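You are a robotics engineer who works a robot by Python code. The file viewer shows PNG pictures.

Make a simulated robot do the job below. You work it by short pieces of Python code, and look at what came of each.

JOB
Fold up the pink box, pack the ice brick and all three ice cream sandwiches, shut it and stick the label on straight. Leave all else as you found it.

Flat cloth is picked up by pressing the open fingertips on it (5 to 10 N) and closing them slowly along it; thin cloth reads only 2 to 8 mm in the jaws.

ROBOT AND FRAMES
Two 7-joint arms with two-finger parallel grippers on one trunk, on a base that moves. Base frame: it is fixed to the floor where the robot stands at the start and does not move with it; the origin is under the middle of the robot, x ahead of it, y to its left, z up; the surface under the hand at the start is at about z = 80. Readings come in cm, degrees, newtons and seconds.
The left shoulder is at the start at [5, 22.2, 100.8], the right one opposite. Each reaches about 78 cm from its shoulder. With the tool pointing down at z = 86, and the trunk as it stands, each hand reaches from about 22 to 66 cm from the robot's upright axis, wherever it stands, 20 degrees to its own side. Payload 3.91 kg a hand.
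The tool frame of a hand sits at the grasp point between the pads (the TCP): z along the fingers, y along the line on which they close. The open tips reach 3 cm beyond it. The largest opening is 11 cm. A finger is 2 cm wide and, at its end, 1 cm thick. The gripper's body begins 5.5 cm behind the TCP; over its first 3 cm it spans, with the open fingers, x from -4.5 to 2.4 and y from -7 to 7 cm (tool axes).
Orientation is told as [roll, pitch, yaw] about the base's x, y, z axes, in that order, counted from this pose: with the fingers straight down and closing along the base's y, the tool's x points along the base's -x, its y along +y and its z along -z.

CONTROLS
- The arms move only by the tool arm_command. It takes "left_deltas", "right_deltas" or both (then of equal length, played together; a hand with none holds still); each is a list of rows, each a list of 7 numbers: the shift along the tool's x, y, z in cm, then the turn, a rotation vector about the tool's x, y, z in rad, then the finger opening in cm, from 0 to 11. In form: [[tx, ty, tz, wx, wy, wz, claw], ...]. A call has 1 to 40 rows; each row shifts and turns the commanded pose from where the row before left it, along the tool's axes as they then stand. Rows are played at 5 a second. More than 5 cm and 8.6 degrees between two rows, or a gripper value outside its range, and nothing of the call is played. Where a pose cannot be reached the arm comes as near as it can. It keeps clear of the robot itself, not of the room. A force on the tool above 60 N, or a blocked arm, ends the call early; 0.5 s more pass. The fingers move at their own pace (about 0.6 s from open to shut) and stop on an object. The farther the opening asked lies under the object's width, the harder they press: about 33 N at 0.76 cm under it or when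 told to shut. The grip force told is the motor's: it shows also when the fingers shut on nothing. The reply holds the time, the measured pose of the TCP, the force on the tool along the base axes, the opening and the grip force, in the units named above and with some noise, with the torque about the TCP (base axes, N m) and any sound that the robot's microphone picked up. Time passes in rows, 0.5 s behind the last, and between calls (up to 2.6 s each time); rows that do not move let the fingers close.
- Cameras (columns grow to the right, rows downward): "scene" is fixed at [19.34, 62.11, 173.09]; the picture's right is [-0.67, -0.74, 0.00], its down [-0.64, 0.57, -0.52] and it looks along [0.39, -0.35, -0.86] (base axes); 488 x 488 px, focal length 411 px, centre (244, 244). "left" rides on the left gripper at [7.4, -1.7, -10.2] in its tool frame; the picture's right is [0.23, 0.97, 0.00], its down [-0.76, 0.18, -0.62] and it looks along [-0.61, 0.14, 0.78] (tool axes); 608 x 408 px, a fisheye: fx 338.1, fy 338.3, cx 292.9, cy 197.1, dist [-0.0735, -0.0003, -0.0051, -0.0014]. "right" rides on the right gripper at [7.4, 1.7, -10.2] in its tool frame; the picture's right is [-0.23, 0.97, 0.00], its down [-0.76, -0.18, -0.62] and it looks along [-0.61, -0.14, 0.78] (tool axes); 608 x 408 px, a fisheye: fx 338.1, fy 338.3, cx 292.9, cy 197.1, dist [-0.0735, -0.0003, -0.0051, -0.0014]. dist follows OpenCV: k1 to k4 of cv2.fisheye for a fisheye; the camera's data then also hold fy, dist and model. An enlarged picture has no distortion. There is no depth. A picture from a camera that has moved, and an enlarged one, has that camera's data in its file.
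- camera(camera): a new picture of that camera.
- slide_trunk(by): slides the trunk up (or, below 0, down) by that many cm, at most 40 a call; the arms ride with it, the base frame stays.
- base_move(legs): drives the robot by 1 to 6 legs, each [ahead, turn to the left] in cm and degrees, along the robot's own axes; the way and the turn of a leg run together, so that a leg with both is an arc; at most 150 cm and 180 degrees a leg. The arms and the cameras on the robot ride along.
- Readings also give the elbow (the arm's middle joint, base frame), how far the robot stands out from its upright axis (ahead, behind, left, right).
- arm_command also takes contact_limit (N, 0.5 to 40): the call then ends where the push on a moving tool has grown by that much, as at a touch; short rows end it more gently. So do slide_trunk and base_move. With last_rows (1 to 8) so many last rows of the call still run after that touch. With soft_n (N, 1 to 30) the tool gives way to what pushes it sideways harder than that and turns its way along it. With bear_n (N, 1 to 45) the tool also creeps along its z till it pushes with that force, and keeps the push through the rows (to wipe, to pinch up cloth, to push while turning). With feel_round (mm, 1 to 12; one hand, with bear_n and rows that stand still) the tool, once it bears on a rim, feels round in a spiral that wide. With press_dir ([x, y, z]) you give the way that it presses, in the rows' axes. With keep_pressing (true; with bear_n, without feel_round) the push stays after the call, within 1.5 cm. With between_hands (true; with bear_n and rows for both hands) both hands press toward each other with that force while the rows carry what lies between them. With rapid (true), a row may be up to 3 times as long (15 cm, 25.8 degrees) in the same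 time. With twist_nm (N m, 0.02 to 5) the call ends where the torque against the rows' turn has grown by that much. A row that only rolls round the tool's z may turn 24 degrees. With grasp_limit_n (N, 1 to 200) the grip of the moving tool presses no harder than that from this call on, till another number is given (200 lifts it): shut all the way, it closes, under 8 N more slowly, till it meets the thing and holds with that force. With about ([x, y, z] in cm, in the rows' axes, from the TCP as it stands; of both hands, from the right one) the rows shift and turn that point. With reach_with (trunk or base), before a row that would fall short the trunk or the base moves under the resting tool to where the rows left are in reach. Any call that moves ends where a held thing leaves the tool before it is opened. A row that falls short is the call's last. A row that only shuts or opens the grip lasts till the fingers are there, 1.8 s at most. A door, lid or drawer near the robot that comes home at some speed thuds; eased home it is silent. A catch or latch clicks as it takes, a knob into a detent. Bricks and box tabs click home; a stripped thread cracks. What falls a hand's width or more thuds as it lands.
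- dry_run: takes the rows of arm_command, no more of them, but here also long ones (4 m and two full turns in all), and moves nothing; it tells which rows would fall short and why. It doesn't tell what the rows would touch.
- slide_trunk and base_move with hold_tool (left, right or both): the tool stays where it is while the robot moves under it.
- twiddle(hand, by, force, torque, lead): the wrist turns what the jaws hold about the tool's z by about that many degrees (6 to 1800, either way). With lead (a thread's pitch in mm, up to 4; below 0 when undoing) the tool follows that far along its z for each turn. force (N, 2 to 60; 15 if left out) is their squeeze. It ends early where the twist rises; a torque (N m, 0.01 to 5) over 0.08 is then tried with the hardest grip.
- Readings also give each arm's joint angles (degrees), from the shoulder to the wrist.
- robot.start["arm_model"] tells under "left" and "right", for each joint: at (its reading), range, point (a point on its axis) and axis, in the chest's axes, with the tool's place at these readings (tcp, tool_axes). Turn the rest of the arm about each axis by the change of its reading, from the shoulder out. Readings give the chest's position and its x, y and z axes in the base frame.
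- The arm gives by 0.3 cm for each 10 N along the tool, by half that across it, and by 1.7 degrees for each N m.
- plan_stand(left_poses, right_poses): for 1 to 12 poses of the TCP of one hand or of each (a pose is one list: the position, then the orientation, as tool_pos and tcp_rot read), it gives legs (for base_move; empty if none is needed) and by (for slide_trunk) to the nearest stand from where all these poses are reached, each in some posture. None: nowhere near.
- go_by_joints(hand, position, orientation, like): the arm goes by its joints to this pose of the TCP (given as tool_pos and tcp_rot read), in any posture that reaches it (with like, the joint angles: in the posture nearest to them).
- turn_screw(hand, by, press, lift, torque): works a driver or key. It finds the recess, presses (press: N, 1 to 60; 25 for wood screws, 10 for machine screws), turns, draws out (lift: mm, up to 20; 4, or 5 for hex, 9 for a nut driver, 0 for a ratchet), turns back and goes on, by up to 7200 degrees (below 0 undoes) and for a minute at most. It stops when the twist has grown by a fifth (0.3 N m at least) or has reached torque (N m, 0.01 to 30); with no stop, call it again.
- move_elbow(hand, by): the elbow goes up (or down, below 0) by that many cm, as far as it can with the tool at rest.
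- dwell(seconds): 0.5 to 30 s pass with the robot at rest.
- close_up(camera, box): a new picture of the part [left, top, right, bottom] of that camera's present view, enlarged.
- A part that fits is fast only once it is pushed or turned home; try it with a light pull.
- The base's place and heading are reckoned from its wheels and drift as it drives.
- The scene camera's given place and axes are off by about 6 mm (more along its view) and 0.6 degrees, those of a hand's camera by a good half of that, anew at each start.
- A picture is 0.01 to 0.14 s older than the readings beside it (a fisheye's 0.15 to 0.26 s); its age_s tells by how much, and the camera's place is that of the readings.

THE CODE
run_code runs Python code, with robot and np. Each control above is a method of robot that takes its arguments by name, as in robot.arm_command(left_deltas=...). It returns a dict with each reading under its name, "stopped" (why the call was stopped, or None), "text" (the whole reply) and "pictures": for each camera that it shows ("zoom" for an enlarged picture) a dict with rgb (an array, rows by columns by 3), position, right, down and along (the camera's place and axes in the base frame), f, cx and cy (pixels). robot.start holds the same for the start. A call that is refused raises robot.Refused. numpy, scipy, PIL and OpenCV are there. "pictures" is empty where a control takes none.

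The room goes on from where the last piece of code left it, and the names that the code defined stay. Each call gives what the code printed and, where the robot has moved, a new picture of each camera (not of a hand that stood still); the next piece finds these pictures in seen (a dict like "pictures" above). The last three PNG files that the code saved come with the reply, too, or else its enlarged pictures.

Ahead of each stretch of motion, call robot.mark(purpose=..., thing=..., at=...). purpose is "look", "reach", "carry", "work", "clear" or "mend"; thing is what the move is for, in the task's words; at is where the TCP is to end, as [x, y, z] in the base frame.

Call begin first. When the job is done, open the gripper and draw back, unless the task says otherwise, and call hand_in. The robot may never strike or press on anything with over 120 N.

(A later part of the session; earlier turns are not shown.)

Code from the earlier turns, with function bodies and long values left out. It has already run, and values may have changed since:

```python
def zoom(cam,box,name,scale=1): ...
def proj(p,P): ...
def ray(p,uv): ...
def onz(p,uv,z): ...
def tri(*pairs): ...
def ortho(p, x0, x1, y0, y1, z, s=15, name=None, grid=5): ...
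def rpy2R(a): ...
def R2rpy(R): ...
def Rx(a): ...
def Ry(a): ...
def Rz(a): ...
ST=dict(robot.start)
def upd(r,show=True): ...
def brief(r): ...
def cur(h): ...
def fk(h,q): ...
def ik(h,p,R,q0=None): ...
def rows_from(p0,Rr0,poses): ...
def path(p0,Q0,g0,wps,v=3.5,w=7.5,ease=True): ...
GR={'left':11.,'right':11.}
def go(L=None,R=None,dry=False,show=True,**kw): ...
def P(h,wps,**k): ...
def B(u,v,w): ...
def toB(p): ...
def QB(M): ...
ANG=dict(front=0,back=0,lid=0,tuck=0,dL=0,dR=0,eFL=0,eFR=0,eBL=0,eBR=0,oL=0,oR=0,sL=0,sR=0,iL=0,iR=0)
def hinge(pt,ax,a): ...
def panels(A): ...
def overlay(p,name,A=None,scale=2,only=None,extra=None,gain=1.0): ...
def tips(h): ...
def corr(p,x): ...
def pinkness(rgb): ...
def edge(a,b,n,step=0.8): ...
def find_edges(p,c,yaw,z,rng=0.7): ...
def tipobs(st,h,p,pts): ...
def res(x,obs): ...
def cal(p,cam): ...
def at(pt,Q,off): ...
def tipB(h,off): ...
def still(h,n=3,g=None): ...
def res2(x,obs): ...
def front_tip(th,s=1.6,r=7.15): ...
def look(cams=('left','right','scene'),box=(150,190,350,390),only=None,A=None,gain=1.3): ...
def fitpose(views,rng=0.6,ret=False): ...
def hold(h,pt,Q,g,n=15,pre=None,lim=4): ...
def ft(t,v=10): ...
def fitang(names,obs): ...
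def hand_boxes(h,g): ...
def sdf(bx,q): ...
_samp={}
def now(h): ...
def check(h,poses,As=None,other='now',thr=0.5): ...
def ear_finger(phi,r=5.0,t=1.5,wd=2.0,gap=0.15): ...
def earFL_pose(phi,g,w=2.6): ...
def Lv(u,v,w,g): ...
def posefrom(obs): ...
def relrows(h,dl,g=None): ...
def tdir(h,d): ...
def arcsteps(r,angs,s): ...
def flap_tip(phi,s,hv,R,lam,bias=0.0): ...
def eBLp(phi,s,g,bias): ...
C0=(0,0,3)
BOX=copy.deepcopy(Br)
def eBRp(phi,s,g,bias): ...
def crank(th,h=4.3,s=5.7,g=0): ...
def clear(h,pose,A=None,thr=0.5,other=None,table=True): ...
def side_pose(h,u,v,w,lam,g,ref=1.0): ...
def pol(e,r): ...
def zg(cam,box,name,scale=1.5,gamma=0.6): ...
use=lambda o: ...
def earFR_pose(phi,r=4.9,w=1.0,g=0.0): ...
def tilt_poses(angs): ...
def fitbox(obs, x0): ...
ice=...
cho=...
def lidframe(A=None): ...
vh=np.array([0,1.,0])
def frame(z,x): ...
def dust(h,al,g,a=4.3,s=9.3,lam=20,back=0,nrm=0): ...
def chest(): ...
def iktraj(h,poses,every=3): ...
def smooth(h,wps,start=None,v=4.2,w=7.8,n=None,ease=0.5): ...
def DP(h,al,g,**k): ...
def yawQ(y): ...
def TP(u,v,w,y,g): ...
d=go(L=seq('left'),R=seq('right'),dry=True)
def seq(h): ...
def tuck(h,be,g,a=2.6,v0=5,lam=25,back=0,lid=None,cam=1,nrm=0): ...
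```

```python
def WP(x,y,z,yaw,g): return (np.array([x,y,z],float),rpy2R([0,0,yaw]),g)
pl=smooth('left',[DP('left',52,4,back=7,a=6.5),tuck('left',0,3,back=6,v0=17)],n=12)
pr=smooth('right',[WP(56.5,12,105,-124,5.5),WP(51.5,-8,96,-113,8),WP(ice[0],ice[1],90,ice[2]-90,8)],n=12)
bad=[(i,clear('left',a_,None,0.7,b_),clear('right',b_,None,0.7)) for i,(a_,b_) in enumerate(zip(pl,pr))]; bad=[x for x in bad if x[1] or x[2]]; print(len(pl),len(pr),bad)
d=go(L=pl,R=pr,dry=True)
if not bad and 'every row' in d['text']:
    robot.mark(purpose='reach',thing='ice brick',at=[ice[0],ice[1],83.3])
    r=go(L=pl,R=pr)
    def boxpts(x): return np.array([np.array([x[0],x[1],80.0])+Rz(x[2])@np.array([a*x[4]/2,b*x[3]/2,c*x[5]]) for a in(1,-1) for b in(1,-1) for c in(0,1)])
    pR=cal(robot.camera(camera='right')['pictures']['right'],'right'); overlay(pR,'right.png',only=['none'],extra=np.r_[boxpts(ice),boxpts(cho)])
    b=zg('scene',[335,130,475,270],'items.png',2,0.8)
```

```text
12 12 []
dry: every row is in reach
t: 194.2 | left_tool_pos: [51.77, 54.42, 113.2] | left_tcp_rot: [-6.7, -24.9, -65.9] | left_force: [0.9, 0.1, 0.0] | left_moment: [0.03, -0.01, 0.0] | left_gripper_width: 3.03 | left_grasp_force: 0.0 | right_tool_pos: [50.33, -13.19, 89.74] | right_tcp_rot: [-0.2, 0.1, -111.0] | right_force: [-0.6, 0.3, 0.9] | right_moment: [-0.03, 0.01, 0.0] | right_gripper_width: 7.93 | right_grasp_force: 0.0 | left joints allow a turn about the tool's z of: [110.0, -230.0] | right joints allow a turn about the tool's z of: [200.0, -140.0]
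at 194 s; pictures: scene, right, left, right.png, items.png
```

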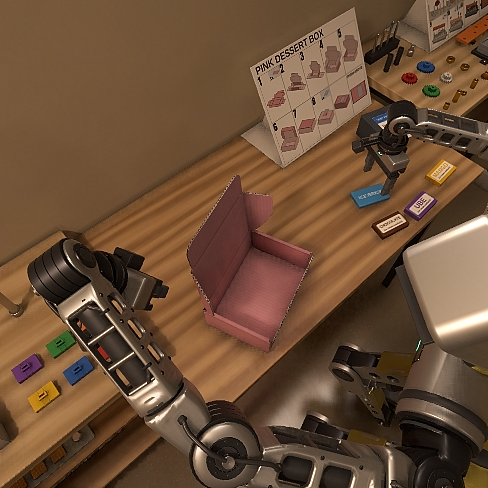

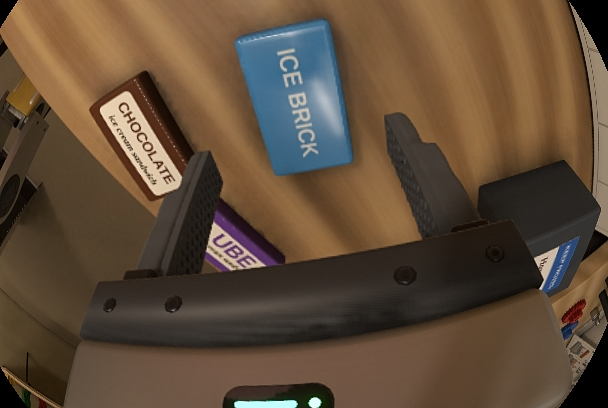

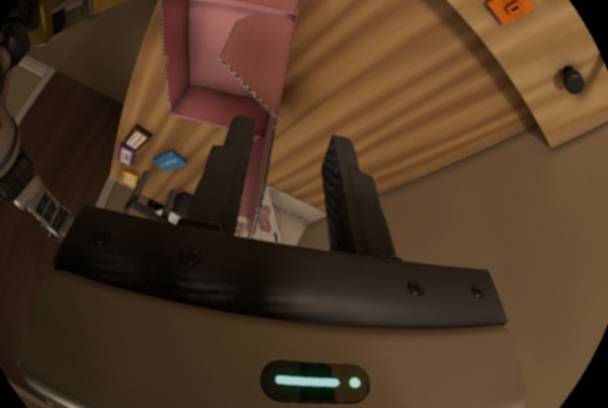

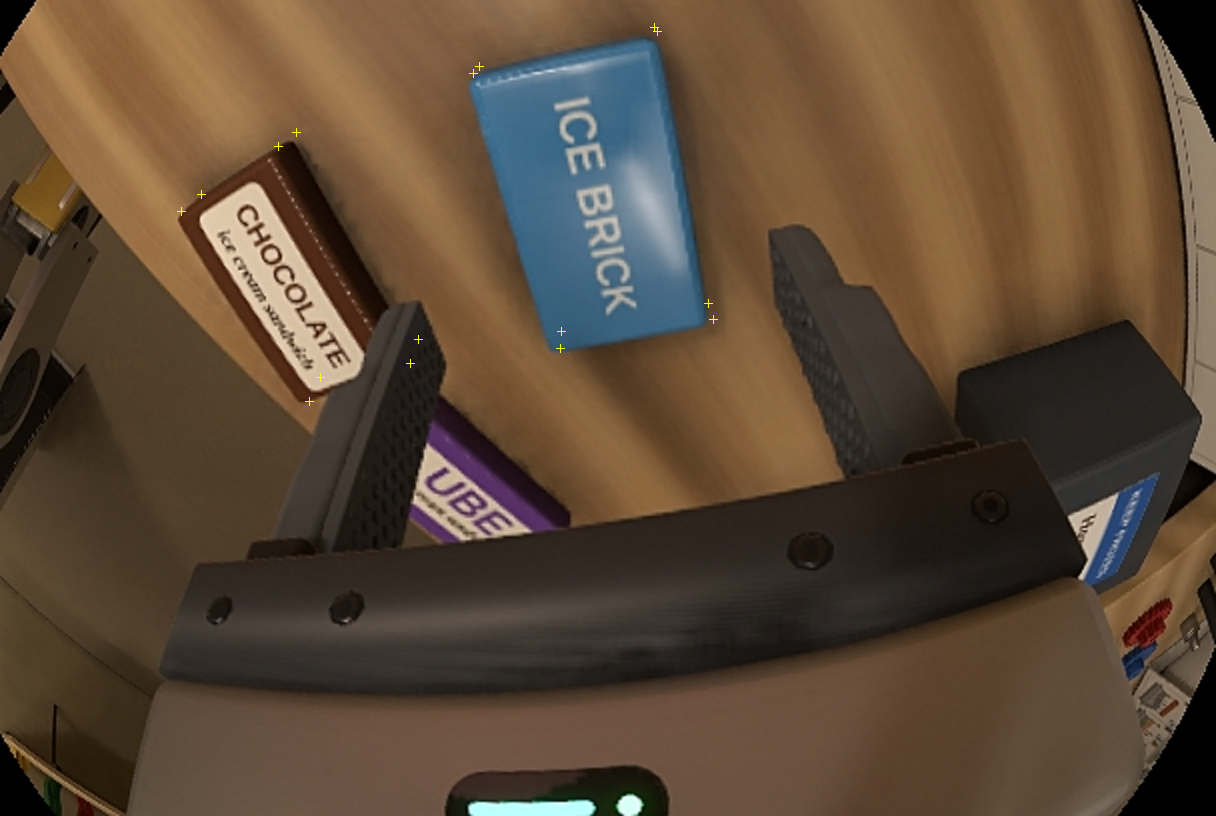

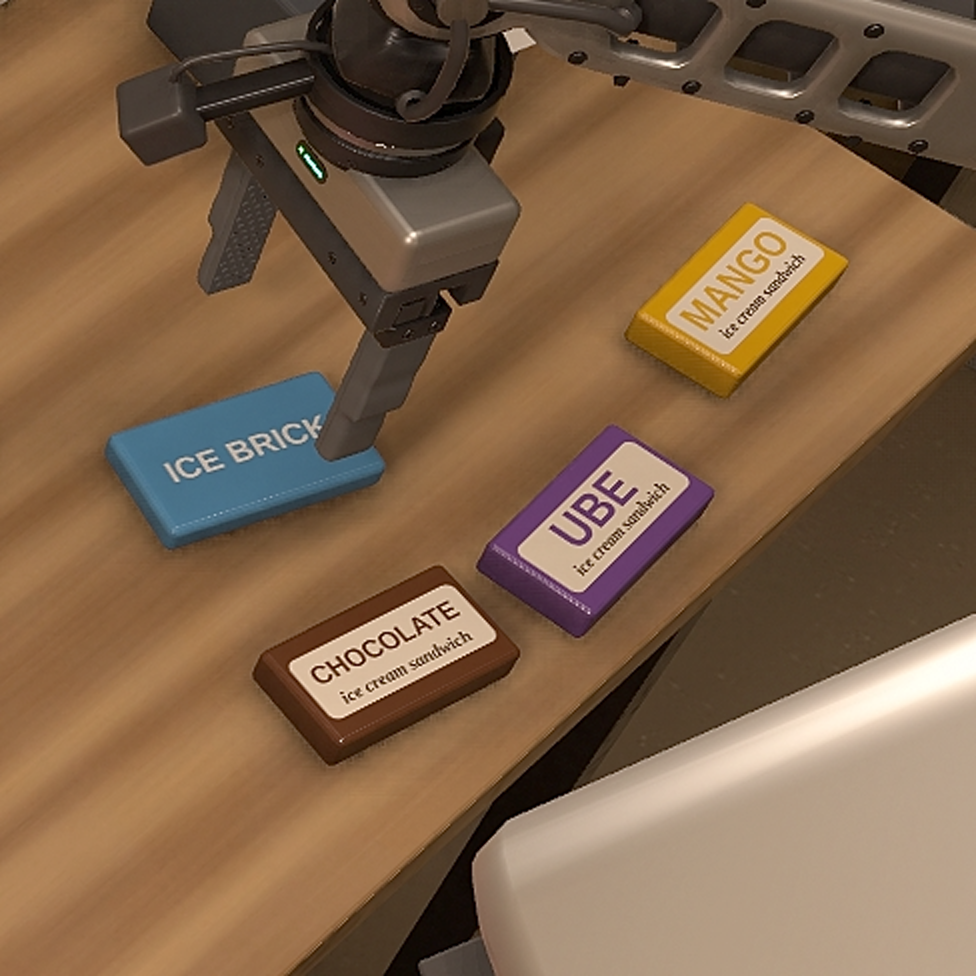

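```python
h=lambda x,y:(x/2,y/2)
def fit6(b,pts,x0): return fitbox([(b,h(*p),c) for p,c in zip(pts,[(1,1,1),(1,-1,1),(-1,-1,1),(-1,1,1),(1,1,0),(-1,1,0)])],x0)
ube=fit6(b,[(484,546),(612,422),(716,488),(591,615),(476,570),(579,639)],[39,-21,8,9,5,1.5])
man=fit6(b,[(636,314),(749,201),(849,261),(737,375),(625,337),(724,399)],[41,-35,8,9,5,1.5])
for x in(ice,cho,ube,man): x[0]-=0.12; x[1]-=0.18
y=ice[2]-90
r=go(R=[WP(ice[0],ice[1],z,y,g) for z,g in((88,7.8),(85.8,7.5),(84.2,7.2),(83.5,7),(83.35,6.6))]+[WP(ice[0],ice[1],83.35,y,0)]*4,grasp_limit_n=12)
```

```text
[ 38.67 -20.73   3.12   8.93   4.78   1.51] res 0.09
[ 41.94 -35.22   3.56   8.86   4.74   1.45] res 0.05
t: 197.2 | left_tool_pos: [51.78, 54.41, 113.19] | left_tcp_rot: [-6.7, -24.9, -65.9] | left_force: [0.7, 0.0, 0.0] | left_mean force: [0.07, 0.1, 0.1] | left_moment: [0.0, -0.01, 0.0] | left_gripper_width: 3.03 | left_grasp_force: 0.2 | right_tool_pos: [49.94, -13.24, 83.52] | right_tcp_rot: [0.1, -0.2, -109.9] | right_force: [1.0, 0.5, -0.5] | right_mean force: [-0.21, -0.13, 0.25] | right_moment: [-0.01, 0.04, 0.0] | right_gripper_width: 5.53 | right_grasp_force: 10.1 | right joints allow a turn about the tool's z of: [200.0, -130.0]
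at 197 s; pictures: scene, right
```

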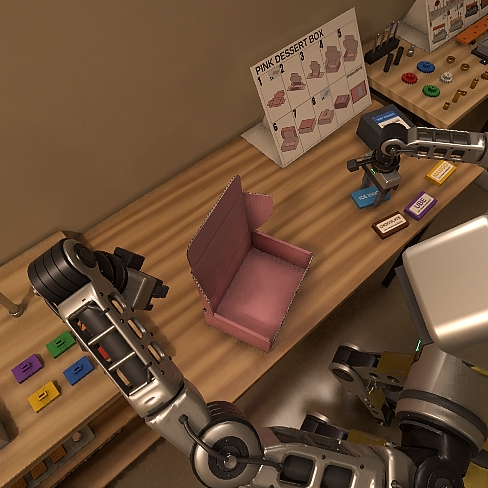

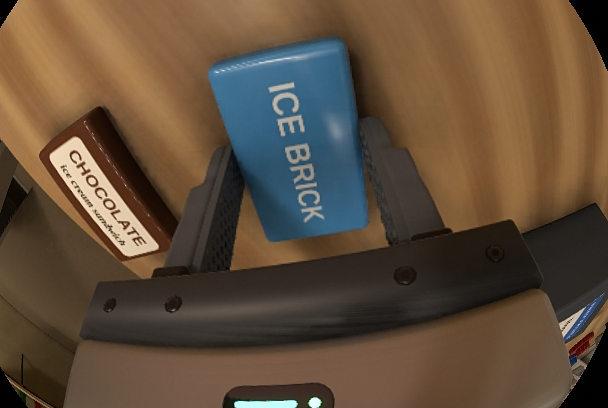

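```python
def BP(u,v,z,g,y=0): p=B(u,v,0); p[2]=z; return (p,yawQ(y),g)
def carry_path(u,v,zend):
    p,Q,g=now('right'); y0=R2rpy(Q)[2]; y1=BOX['yaw']; f=lambda t:y0+(y1-y0)*t
    a=B(-2.5,-15,0); m=(p+a)/2
    return smooth('right',[WP(p[0],p[1]+0.3,p[2]+3.5,f(0.03),0),WP(m[0],m[1],93,f(0.4),0),WP(a[0],a[1],94.5,f(0.75),0),BP(u-0.3,v-1.0 if v>0 else v-0.3,93.5,0,-3),BP(u,v,89,0),BP(u,v,zend,0)])
def itemclear(poses,L=10,W=5.6,dz=3.55,H=1.8):
    pn=panels(ANG); bx=np.array([[-L/2,L/2],[-W/2,W/2],[dz-H,dz]]); out=[]
    for i,(p,Q,g) in enumerate(poses):
        for n,Wt in _samp.items():
            if n=='base' or n.startswith('slot'): continue
            d=sdf(bx,((Wt@pn[n])@Rz(BOX['yaw']).T+BOX['c']-p)@Q).min()
            if d<1.5: out.append((i,n,round(d,1)))
    return out
def vet(pr,g=5.6,thr=1.2):
    bad=[(i,[x for x in clear('right',(p,Q,g),None,thr,now('left')) if 'TABLE' not in x and 'base' not in x]) for i,(p,Q,_) in enumerate(pr)]; return [x for x in bad if x[1]]
pr=carry_path(1.0,3.9,84.9); bad=vet(pr)+itemclear(pr); print(len(pr),bad)
d=go(R=pr,dry=True)
if not bad and 'every row' in d['text']:
    robot.mark(purpose='carry',thing='ice brick',at=[float(x) for x in BP(1,3.9,83.9,0)[0]])
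    r=go(R=pr)
    r=upd(robot.arm_command(right_deltas=relrows('right',[(0,0,-0.4)]*4,0),contact_limit=2.0))
    print(tipB('right',C0))
```

```text
22 [(13, 'dR', np.float64(0.6))]
dry: every row is in reach
at 197 s; pictures: scene
```

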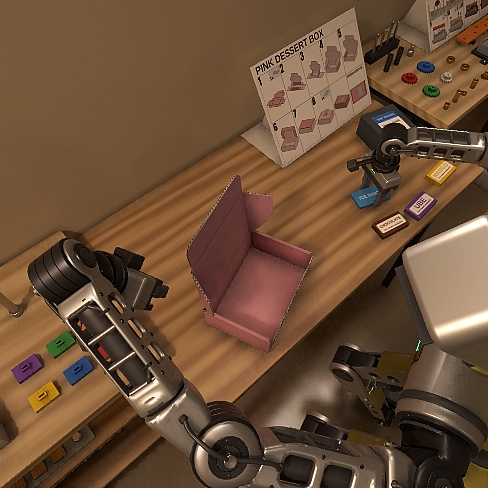

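```python
def carry_path(u,v,zend):
    p,Q,g=now('right'); y0=R2rpy(Q)[2]; y1=BOX['yaw']; f=lambda t:y0+(y1-y0)*t
    a=B(-4.5,-14,0); m=(p+a)/2
    return smooth('right',[WP(p[0],p[1]+0.3,p[2]+3.5,f(0.03),0),WP(m[0],m[1],93,f(0.4),0),WP(a[0],a[1],94.5,f(0.75),0),BP(u-0.8,v-1.0 if v>0 else v-0.3,93.5,0,-3),BP(u,v,89,0),BP(u,v,zend,0)])
pr=carry_path(1.0,3.9,84.9); bad=vet(pr)+itemclear(pr); print(len(pr),bad)
if not bad:
    robot.mark(purpose='carry',thing='ice brick',at=[float(x) for x in BP(1,3.9,83.9,0)[0]])
    r=go(R=pr)
    r=upd(robot.arm_command(right_deltas=relrows('right',[(0,0,-0.4)]*4,0),contact_limit=2.0))
    print(tipB('right',C0))
```

```text
21 []
t: 199.0 | left_tool_pos: [51.79, 54.33, 113.13] | left_tcp_rot: [-6.6, -24.9, -66.0] | left_force: [0.9, -0.2, 0.0] | left_moment: [0.02, -0.03, 0.03] | left_gripper_width: 3.03 | left_grasp_force: 0.0 | right_tool_pos: [50.03, -3.7, 92.03] | right_tcp_rot: [0.1, -0.5, -72.3] | right_force: [1.0, -0.8, -0.2] | right_moment: [0.02, 0.02, -0.01] | right_gripper_width: 3.46 | right_grasp_force: 0.2 | right joints allow a turn about the tool's z of: [220.0, -120.0] | stopped in row 7 (right hand): the held thing left the tool; the commanded pose is now the measured one
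t: 200.6 | left_tool_pos: [51.78, 54.54, 113.11] | left_tcp_rot: [-6.7, -24.9, -65.9] | left_force: [0.2, -0.4, 0.8] | left_moment: [0.0, 0.0, 0.0] | left_gripper_width: 3.03 | left_grasp_force: 0.1 | right_tool_pos: [50.05, -3.47, 90.39] | right_tcp_rot: [0.1, -0.5, -72.7] | right_force: [-0.2, -0.5, 0.4] | right_moment: [-0.03, 0.01, -0.01] | right_gripper_width: 1.05 | right_grasp_force: 0.1 | right joints allow a turn about the tool's z of: [220.0, -120.0]
[-11.33 -32.64   7.36]
at 201 s; pictures: scene, right
```

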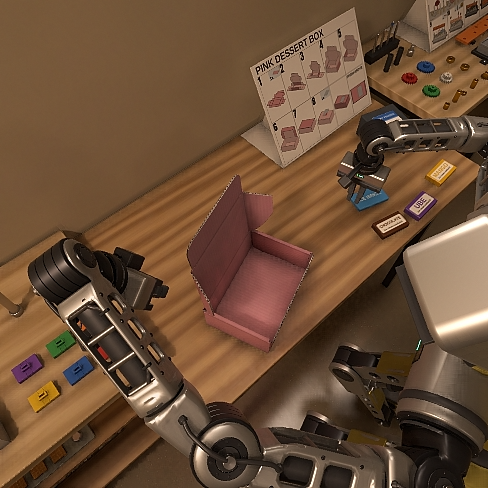

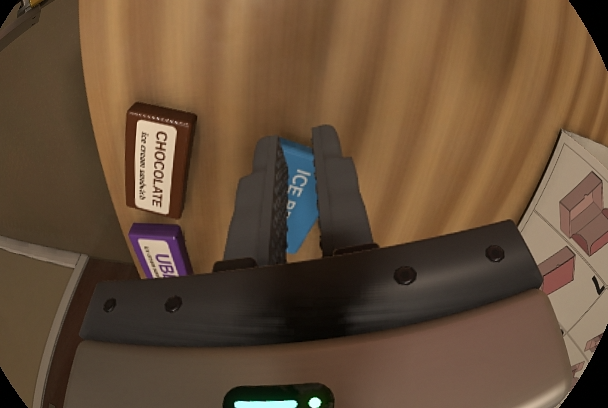

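```python
b=zg('scene',[340,160,420,240],'items.png',2,0.8)
pR=cal(robot.camera(camera='right')['pictures']['right'],'right'); overlay(pR,'right.png',only=['none'],extra=np.r_[boxpts(ice),boxpts(cho)])
overlay(b,'ov.png',only=['none'],extra=np.r_[boxpts(ice),boxpts(cho)])
```

```text
at 201 s; pictures: items.png, right.png, ov.png
```

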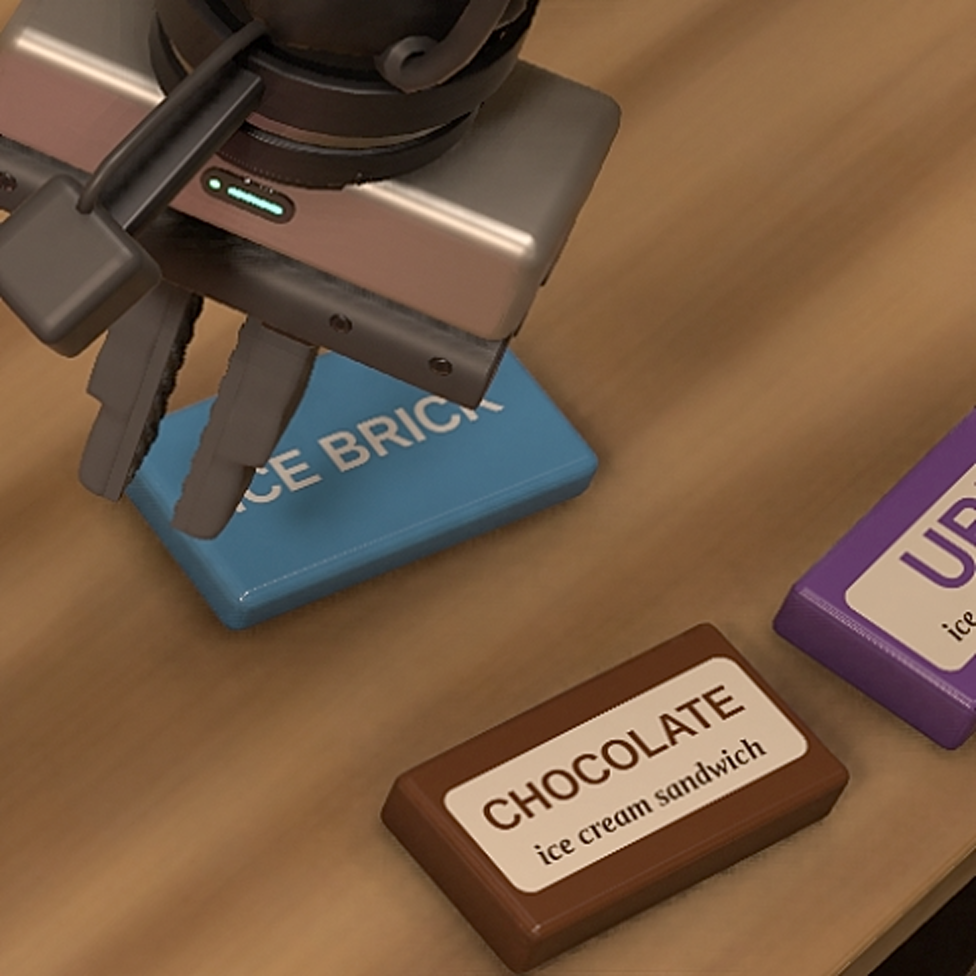

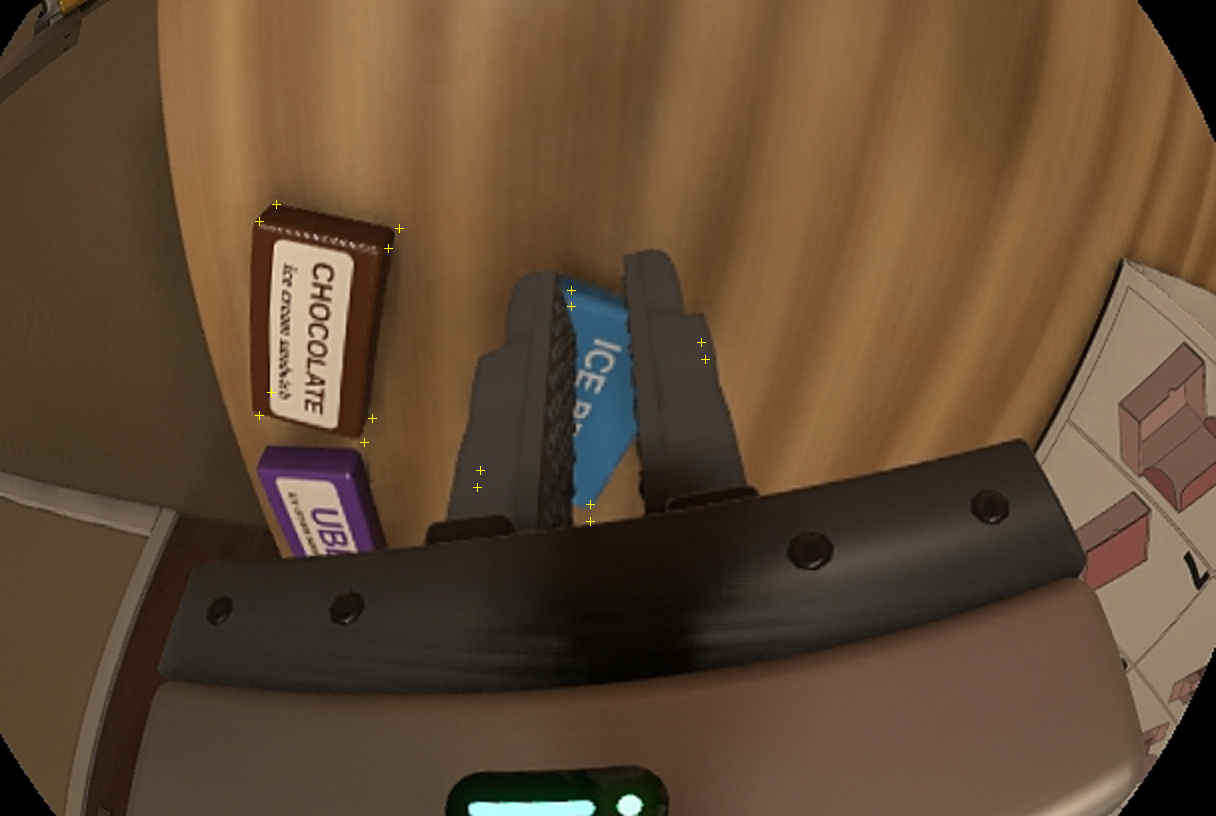

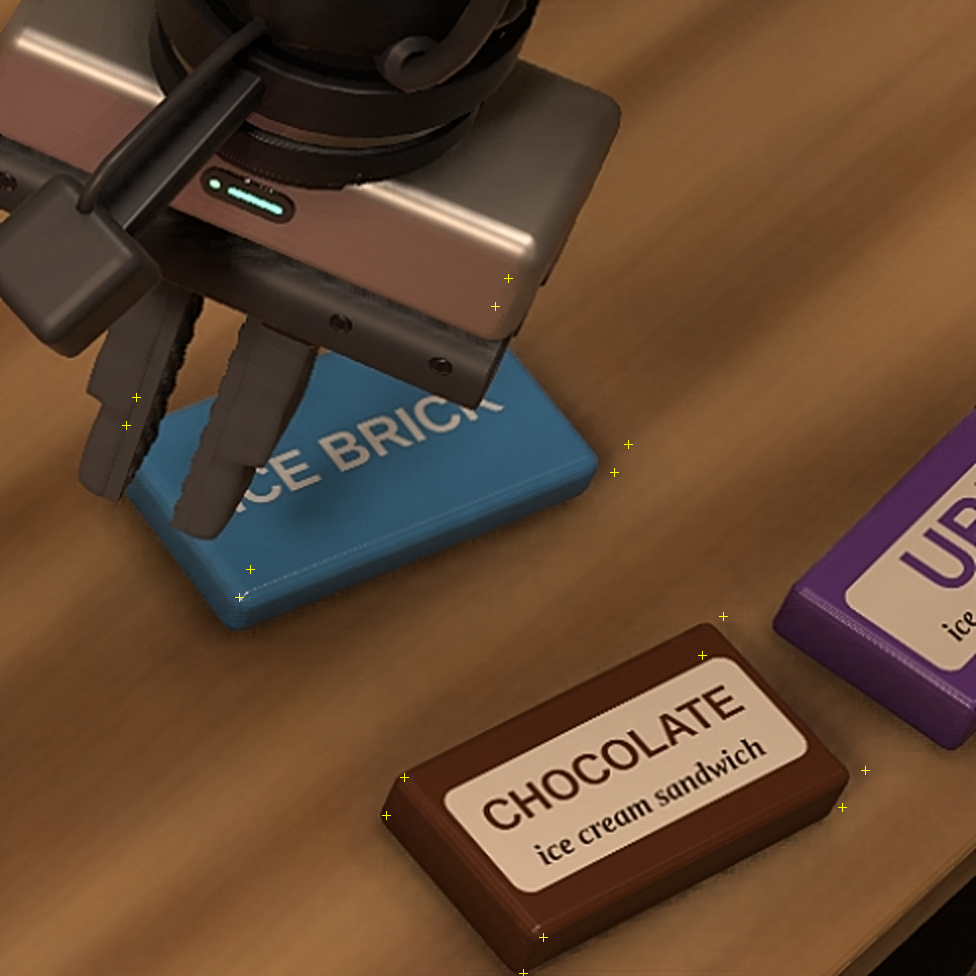

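```python
c1=onz(b,(601/2,459/2),81.05);c2=onz(b,(245/2,600/2),81.05); dirn=c2-c1; yaw=np.degrees(np.arctan2(dirn[1],dirn[0]))-90
cc=(c1+c2)/2+Rz(yaw)@np.array([2.7,0,0]); print(c1,c2,np.linalg.norm(dirn),yaw,cc)
ice[:3]=[cc[0]-0.12,cc[1]-0.18,yaw]; y=yaw-90
robot.mark(purpose='mend',thing='ice brick',at=[ice[0],ice[1],83.1])
pr=smooth('right',[WP(ice[0],ice[1]+0.5,88.5,y+3,8),WP(ice[0],ice[1],85.5,y,7.8),WP(ice[0],ice[1],83.9,y,7.3)])
r=go(R=pr)
if not r['stopped']:
    r=upd(robot.arm_command(right_deltas=relrows('right',[(0,0,-0.3)]*4,7.3),contact_limit=2.0))
    pR=zg('right',[150,0,450,280],'right.png',1.6)
```

```text
[ 46.12 -16.29  81.05] [48.95 -7.04 81.05] 9.674120878803263 -17.015208343613082 [ 50.11 -12.46  81.05]
t: 202.5 | left_tool_pos: [51.78, 54.54, 113.11] | left_tcp_rot: [-6.7, -24.9, -65.9] | left_force: [-0.3, 0.6, -0.3] | left_moment: [0.02, 0.01, 0.0] | left_gripper_width: 3.03 | left_grasp_force: 0.1 | right_tool_pos: [49.85, -12.6, 83.84] | right_tcp_rot: [-0.3, 0.2, -107.1] | right_force: [-0.2, -0.5, 0.0] | right_moment: [0.03, -0.03, 0.02] | right_gripper_width: 7.28 | right_grasp_force: 0.0 | right joints allow a turn about the tool's z of: [200.0, -130.0]
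t: 204.1 | left_tool_pos: [51.77, 54.55, 113.1] | left_tcp_rot: [-6.8, -25.0, -65.7] | left_force: [-0.8, -0.5, -0.3] | left_moment: [-0.01, -0.01, -0.02] | left_gripper_width: 3.03 | left_grasp_force: 0.1 | right_tool_pos: [49.95, -12.83, 82.91] | right_tcp_rot: [-0.2, 0.2, -107.0] | right_force: [0.6, 0.2, 0.6] | right_moment: [-0.05, -0.02, -0.02] | right_gripper_width: 7.28 | right_grasp_force: 0.1 | right joints allow a turn about the tool's z of: [200.0, -130.0] | stopped in row 4 (right hand): the force on the tool changed by as much as was asked; the commanded pose now lies on the row's line, as far along as the tool got
at 204 s; pictures: scene, right, right.png
```

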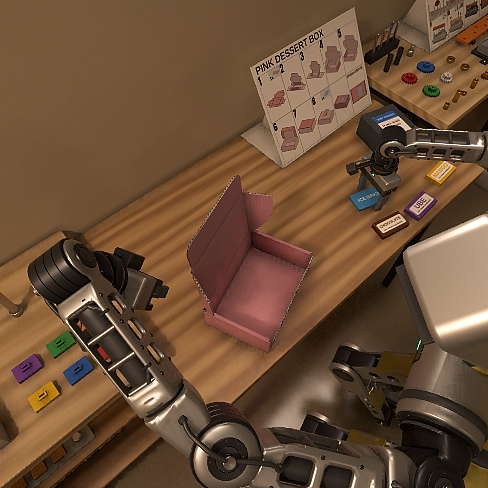

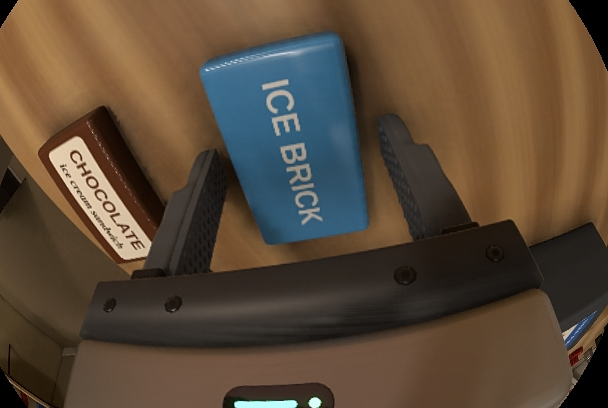

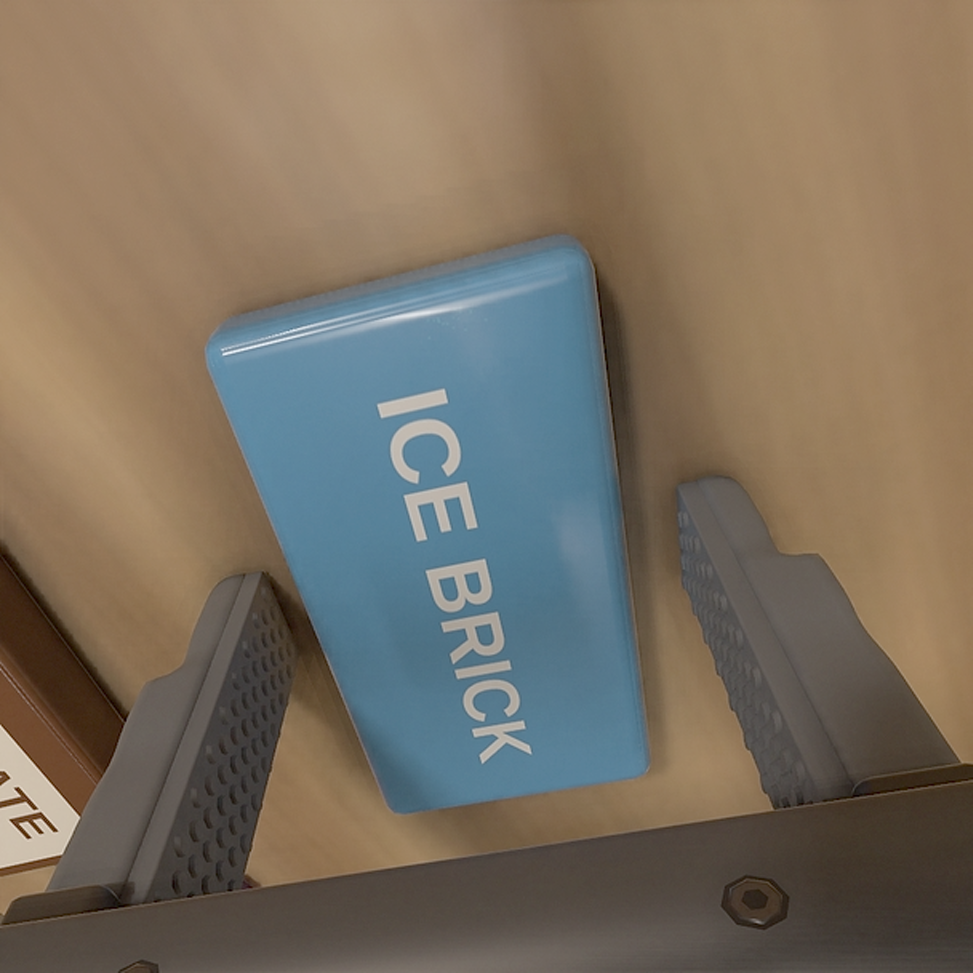

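```python
r=upd(robot.arm_command(right_deltas=relrows('right',[(0,0,0.08)]+[(0,0,0)]*4,0),grasp_limit_n=24)); GR['right']=0
ZG=ST['right_tool_pos'][2]
def carry_path(u,v,zend):
    p,Q,g=now('right'); y0=R2rpy(Q)[2]; y1=BOX['yaw']; f=lambda t:y0+(y1-y0)*t
    a=B(-4.5,-14,0); m=(p+a)/2
    pre=[(p+np.array([0,0,dz]),Q,0) for dz in(0.5,1.8)]
    return pre+smooth('right',[WP(p[0],p[1]+0.5,p[2]+4.5,f(0.05),0),WP(m[0],m[1],93,f(0.4),0),WP(a[0],a[1],94.5,f(0.75),0),BP(u-0.8,v-1.0 if v>0 else v-0.3,93.5,0,-3),BP(u,v,89,0),BP(u,v,zend,0)],start=pre[-1])
pr=carry_path(1.0,3.9,84.3); bad=vet(pr)+itemclear(pr,dz=3.0); print(len(pr),bad)
if not bad and 5.2<ST['right_gripper_width']<5.8:
    robot.mark(purpose='carry',thing='ice brick',at=[float(x) for x in BP(1,3.9,83.3,0)[0]])
    r=go(R=pr)
    if not r['stopped']:
        r=upd(robot.arm_command(right_deltas=relrows('right',[(0,0,-0.35)]*4,0),contact_limit=2.0))
    print(tipB('right',C0))
```

```text
t: 205.8 | left_tool_pos: [51.78, 54.54, 113.11] | left_tcp_rot: [-6.8, -24.9, -65.9] | left_force: [0.6, 0.5, 0.9] | left_mean force: [0.09, 0.15, -0.2] | left_moment: [-0.01, -0.01, 0.0] | left_gripper_width: 3.03 | left_grasp_force: 0.2 | right_tool_pos: [49.94, -12.6, 83.16] | right_tcp_rot: [-0.2, 0.2, -107.0] | right_force: [0.3, 1.3, 0.6] | right_mean force: [0.02, 0.21, -0.08] | right_moment: [-0.01, -0.02, 0.02] | right_gripper_width: 5.51 | right_grasp_force: 22.3 | right joints allow a turn about the tool's z of: [200.0, -130.0]
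23 []
t: 210.9 | left_tool_pos: [51.78, 54.54, 113.12] | left_tcp_rot: [-6.8, -24.9, -65.9] | left_force: [0.1, -0.1, -0.3] | left_moment: [0.01, 0.03, -0.01] | left_gripper_width: 3.03 | left_grasp_force: 0.0 | right_tool_pos: [48.24, 34.75, 83.98] | right_tcp_rot: [0.3, -0.2, 21.4] | right_force: [-0.7, 0.0, -0.8] | right_moment: [0.0, -0.03, -0.02] | right_gripper_width: 5.51 | right_grasp_force: 22.4 | right joints allow a turn about the tool's z of: [300.0, -60.0]
t: 212.1 | left_tool_pos: [51.78, 54.54, 113.1] | left_tcp_rot: [-6.8, -24.9, -65.9] | left_force: [0.5, 0.0, -0.7] | left_moment: [0.0, 0.02, 0.0] | left_gripper_width: 3.03 | left_grasp_force: 0.1 | right_tool_pos: [48.32, 34.91, 83.47] | right_tcp_rot: [0.2, -0.1, 21.4] | right_force: [-0.3, -0.5, 0.7] | right_moment: [-0.07, 0.05, 0.01] | right_gripper_width: 5.51 | right_grasp_force: 22.5 | right joints allow a turn about the tool's z of: [280.0, -60.0] | stopped in row 4 (right hand): the force on the tool changed by as much as was asked; the commanded pose now lies on the row's line, as far along as the tool got
[0.95 3.8  0.44]
at 212 s; pictures: scene, right
```

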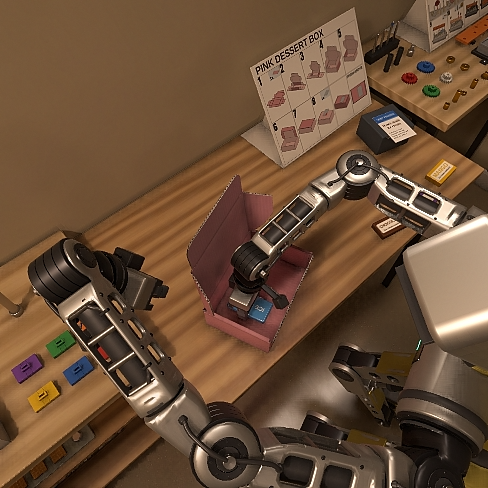

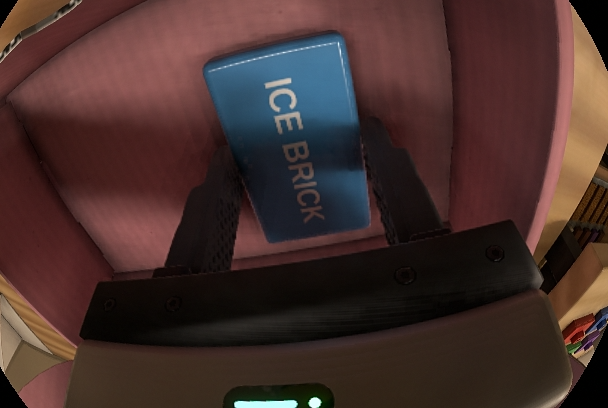

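```python
LB1=zg('scene',[345,90,426,171],'label.png',2,0.8)
def fetch_path(x,g=7.0,gopen=6.8,zend=83.9):
    p,Q,_=now('right'); y0=BOX['yaw']; y1=x[2]-90; f=lambda t:y0+(y1-y0)*t; tb=toB(p)
    a=B(-4,-13,0); e=np.array([x[0],x[1],0]); m=(a+e)/2
    pre=[(p,Q,gopen),(p+np.array([0,0,0.15]),Q,gopen),(p+np.array([0,0,1.2]),Q,gopen)]
    return pre+smooth('right',[BP(tb[0],tb[1],89,gopen),BP(tb[0]-1,tb[1]-1.5,93,g,-8),WP(a[0],a[1],93.5,f(0.32),g),WP(m[0],m[1],92.5,f(0.62),g),WP(x[0],x[1]+0.5,88,f(0.95),g),WP(x[0],x[1],85,y1,g),WP(x[0],x[1],zend,y1,g)],start=pre[-1])
pr=fetch_path(cho); bad=vet(pr,7); print(len(pr),bad)
d=go(R=pr,dry=True)
if not bad and 'every row' in d['text']:
    robot.mark(purpose='clear',thing='ice brick',at=[float(x) for x in pr[4][0]])
    r=go(R=pr[:4],show=False)
    robot.mark(purpose='reach',thing='chocolate ice cream sandwich',at=[cho[0],cho[1],83.1])
    r=go(R=pr[4:])
    pR=zg('right',[150,0,450,280],'right.png',1.4); print(cho)
```

```text
21 []
dry: every row is in reach
t: 217.5 | left_tool_pos: [51.78, 54.53, 113.12] | left_tcp_rot: [-6.8, -24.9, -65.9] | left_force: [-0.2, -0.3, -1.2] | left_moment: [0.02, 0.02, -0.02] | left_gripper_width: 3.03 | left_grasp_force: 0.0 | right_tool_pos: [39.77, -9.39, 83.81] | right_tcp_rot: [0.1, 0.1, -102.9] | right_force: [-0.1, -0.1, 0.0] | right_moment: [-0.02, 0.0, 0.0] | right_gripper_width: 7.02 | right_grasp_force: 0.1 | right joints allow a turn about the tool's z of: [200.0, -140.0]
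[ 40.03  -9.49 -12.52   9.02   4.77   1.48]
at 218 s; pictures: scene, right, label.png, right.png
```

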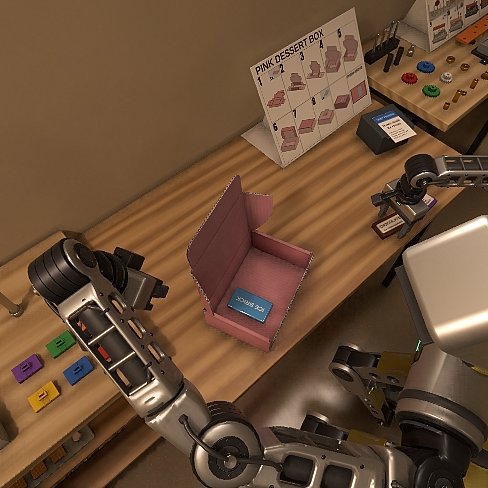

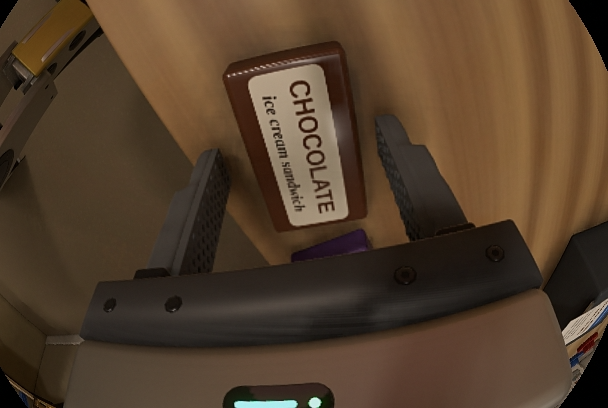

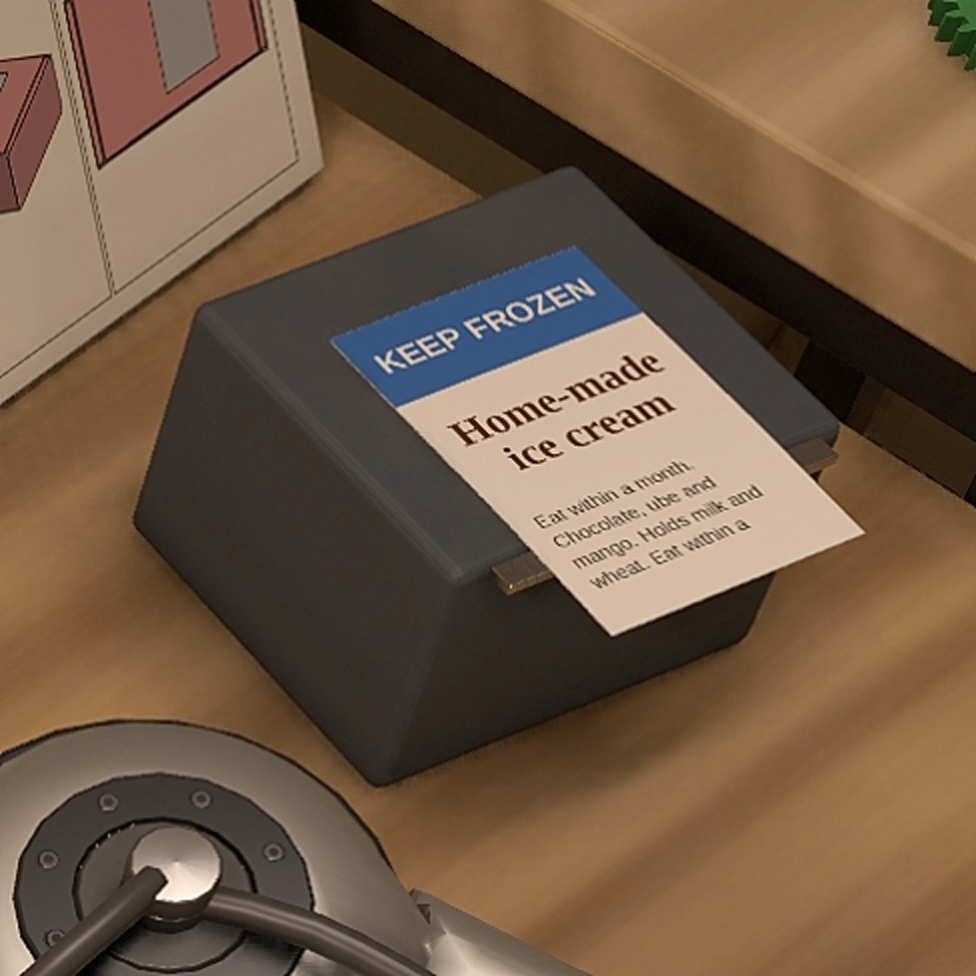

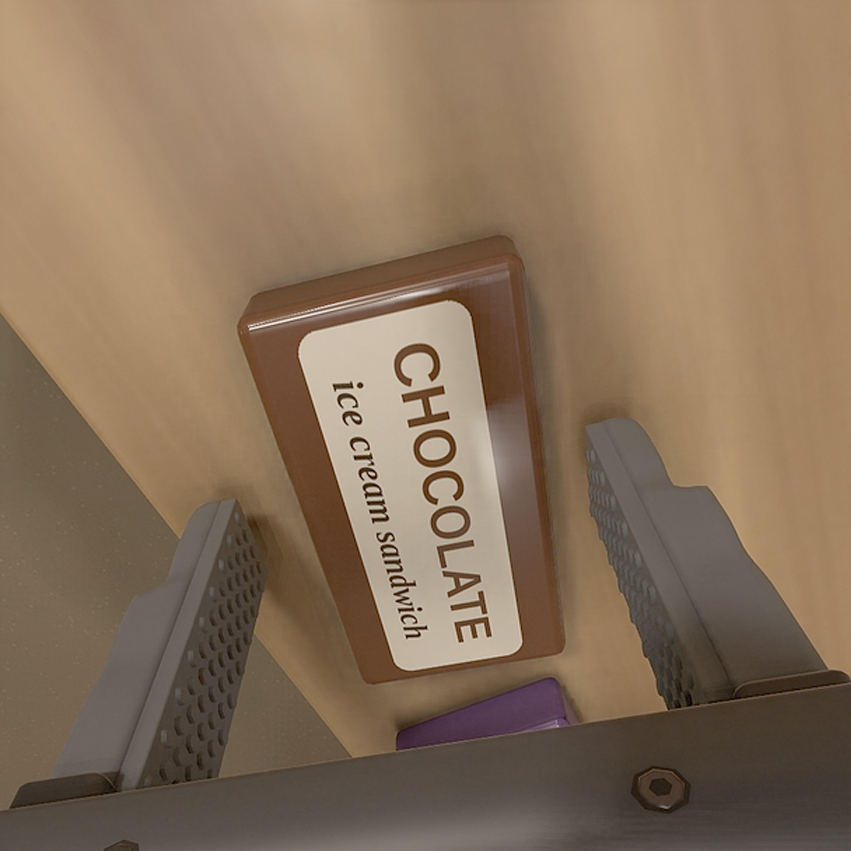

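```python
def pack(x,name,u,v,zfloor,lim=15):
    p,Q,g=now('right'); y=x[2]-90
    r=go(R=[WP(x[0],x[1],83.3,y,6.6),WP(x[0],x[1],83.1,y,6.0)]+[WP(x[0],x[1],83.1,y,0)]*4,grasp_limit_n=lim)
    zg_=ST['right_tool_pos'][2]
    if r['stopped'] or not 4.4<ST['right_gripper_width']<5.3: return
    pr=carry_path(u,v,zg_+zfloor+0.8); bad=vet(pr,5)+itemclear(pr,9,5,3.1); print(len(pr),bad)
    if bad: return
    robot.mark(purpose='carry',thing=name,at=[float(t) for t in BP(u,v,zg_+zfloor,0)[0]])
    r=go(R=pr)
    if not r['stopped']:
        r=upd(robot.arm_command(right_deltas=relrows('right',[(0,0,-0.35)]*5,0),contact_limit=2.0))
    print(tipB('right',C0))
pack(cho,'chocolate ice cream sandwich',1.0,-3.8,0.3)
```

```text
t: 219.8 | left_tool_pos: [51.78, 54.54, 113.11] | left_tcp_rot: [-6.8, -24.9, -65.9] | left_force: [0.5, -0.2, -0.5] | left_mean force: [0.0, 0.03, -0.19] | left_moment: [-0.01, 0.0, -0.03] | left_gripper_width: 3.03 | left_grasp_force: 0.1 | right_tool_pos: [40.1, -9.4, 83.12] | right_tcp_rot: [0.0, 0.1, -102.3] | right_force: [0.6, 0.9, 0.4] | right_mean force: [0.1, -0.28, -0.06] | right_moment: [-0.03, -0.02, 0.02] | right_gripper_width: 4.95 | right_grasp_force: 12.7 | right joints allow a turn about the tool's z of: [200.0, -140.0]
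21 []
t: 224.7 | left_tool_pos: [51.79, 54.55, 113.11] | left_tcp_rot: [-6.8, -24.9, -65.9] | left_force: [0.8, 0.2, -0.1] | left_moment: [-0.02, -0.03, 0.01] | left_gripper_width: 3.03 | left_grasp_force: 0.1 | right_tool_pos: [51.03, 27.84, 84.21] | right_tcp_rot: [-0.1, 0.1, 21.2] | right_force: [-0.1, 0.0, -0.8] | right_moment: [0.02, -0.03, 0.0] | right_gripper_width: 4.95 | right_grasp_force: 12.9 | right joints allow a turn about the tool's z of: [290.0, -50.0]
t: 226.0 | left_tool_pos: [51.77, 54.56, 113.12] | left_tcp_rot: [-6.8, -24.8, -65.8] | left_force: [0.0, 0.0, 0.4] | left_moment: [-0.02, 0.0, 0.01] | left_gripper_width: 3.03 | left_grasp_force: 0.0 | right_tool_pos: [51.16, 27.98, 83.43] | right_tcp_rot: [0.0, 0.1, 21.2] | right_force: [-0.8, 0.0, 0.5] | right_moment: [0.04, 0.01, -0.01] | right_gripper_width: 4.95 | right_grasp_force: 12.5 | right joints allow a turn about the tool's z of: [290.0, -50.0] | stopped in row 4 (right hand): the force on the tool changed by as much as was asked; the commanded pose now lies on the row's line, as far along as the tool got
[ 1.07 -3.7   0.4 ]
at 226 s; pictures: scene, right
```

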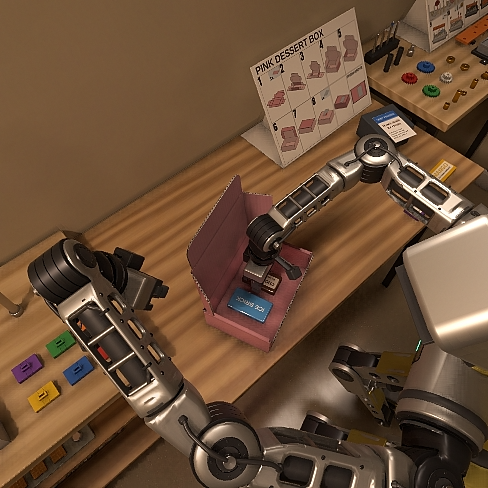

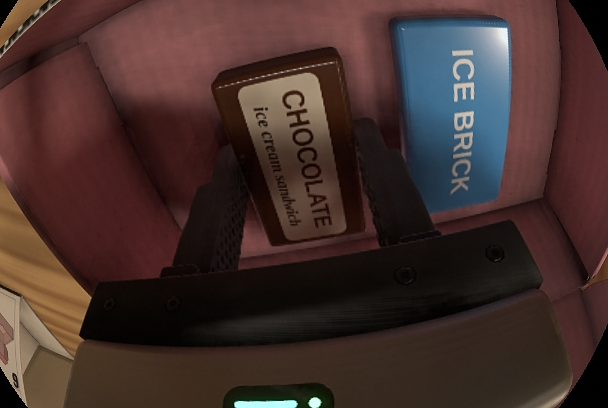

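```python
def fetch(x,prev,name):
    pr=fetch_path(x,gopen=6.0); bad=vet(pr,7); print(len(pr),bad)
    d=go(R=pr,dry=True)
    if not bad and 'every row' in d['text']:
        robot.mark(purpose='clear',thing=prev,at=[float(t) for t in pr[3][0]])
        r=go(R=pr[:4],show=False)
        robot.mark(purpose='reach',thing=name,at=[x[0],x[1],83.1])
        r=go(R=pr[4:])
        pR=cal(robot.camera(camera='right')['pictures']['right'],'right'); overlay(pR,'right.png',only=['none'],extra=np.r_[boxpts(ube),boxpts(man)])
fetch(ube,'chocolate ice cream sandwich','ube ice cream sandwich')
```

```text
21 []
dry: every row is in reach
t: 232.0 | left_tool_pos: [51.78, 54.54, 113.11] | left_tcp_rot: [-6.8, -24.9, -65.9] | left_force: [-0.4, 0.1, -0.9] | left_moment: [0.03, -0.02, 0.02] | left_gripper_width: 3.03 | left_grasp_force: 0.1 | right_tool_pos: [38.39, -20.83, 83.88] | right_tcp_rot: [0.1, -0.1, -87.2] | right_force: [0.1, 0.5, 0.2] | right_moment: [0.0, -0.01, -0.01] | right_gripper_width: 7.03 | right_grasp_force: 0.0 | right joints allow a turn about the tool's z of: [240.0, -100.0]
at 232 s; pictures: scene, right, right.png
```

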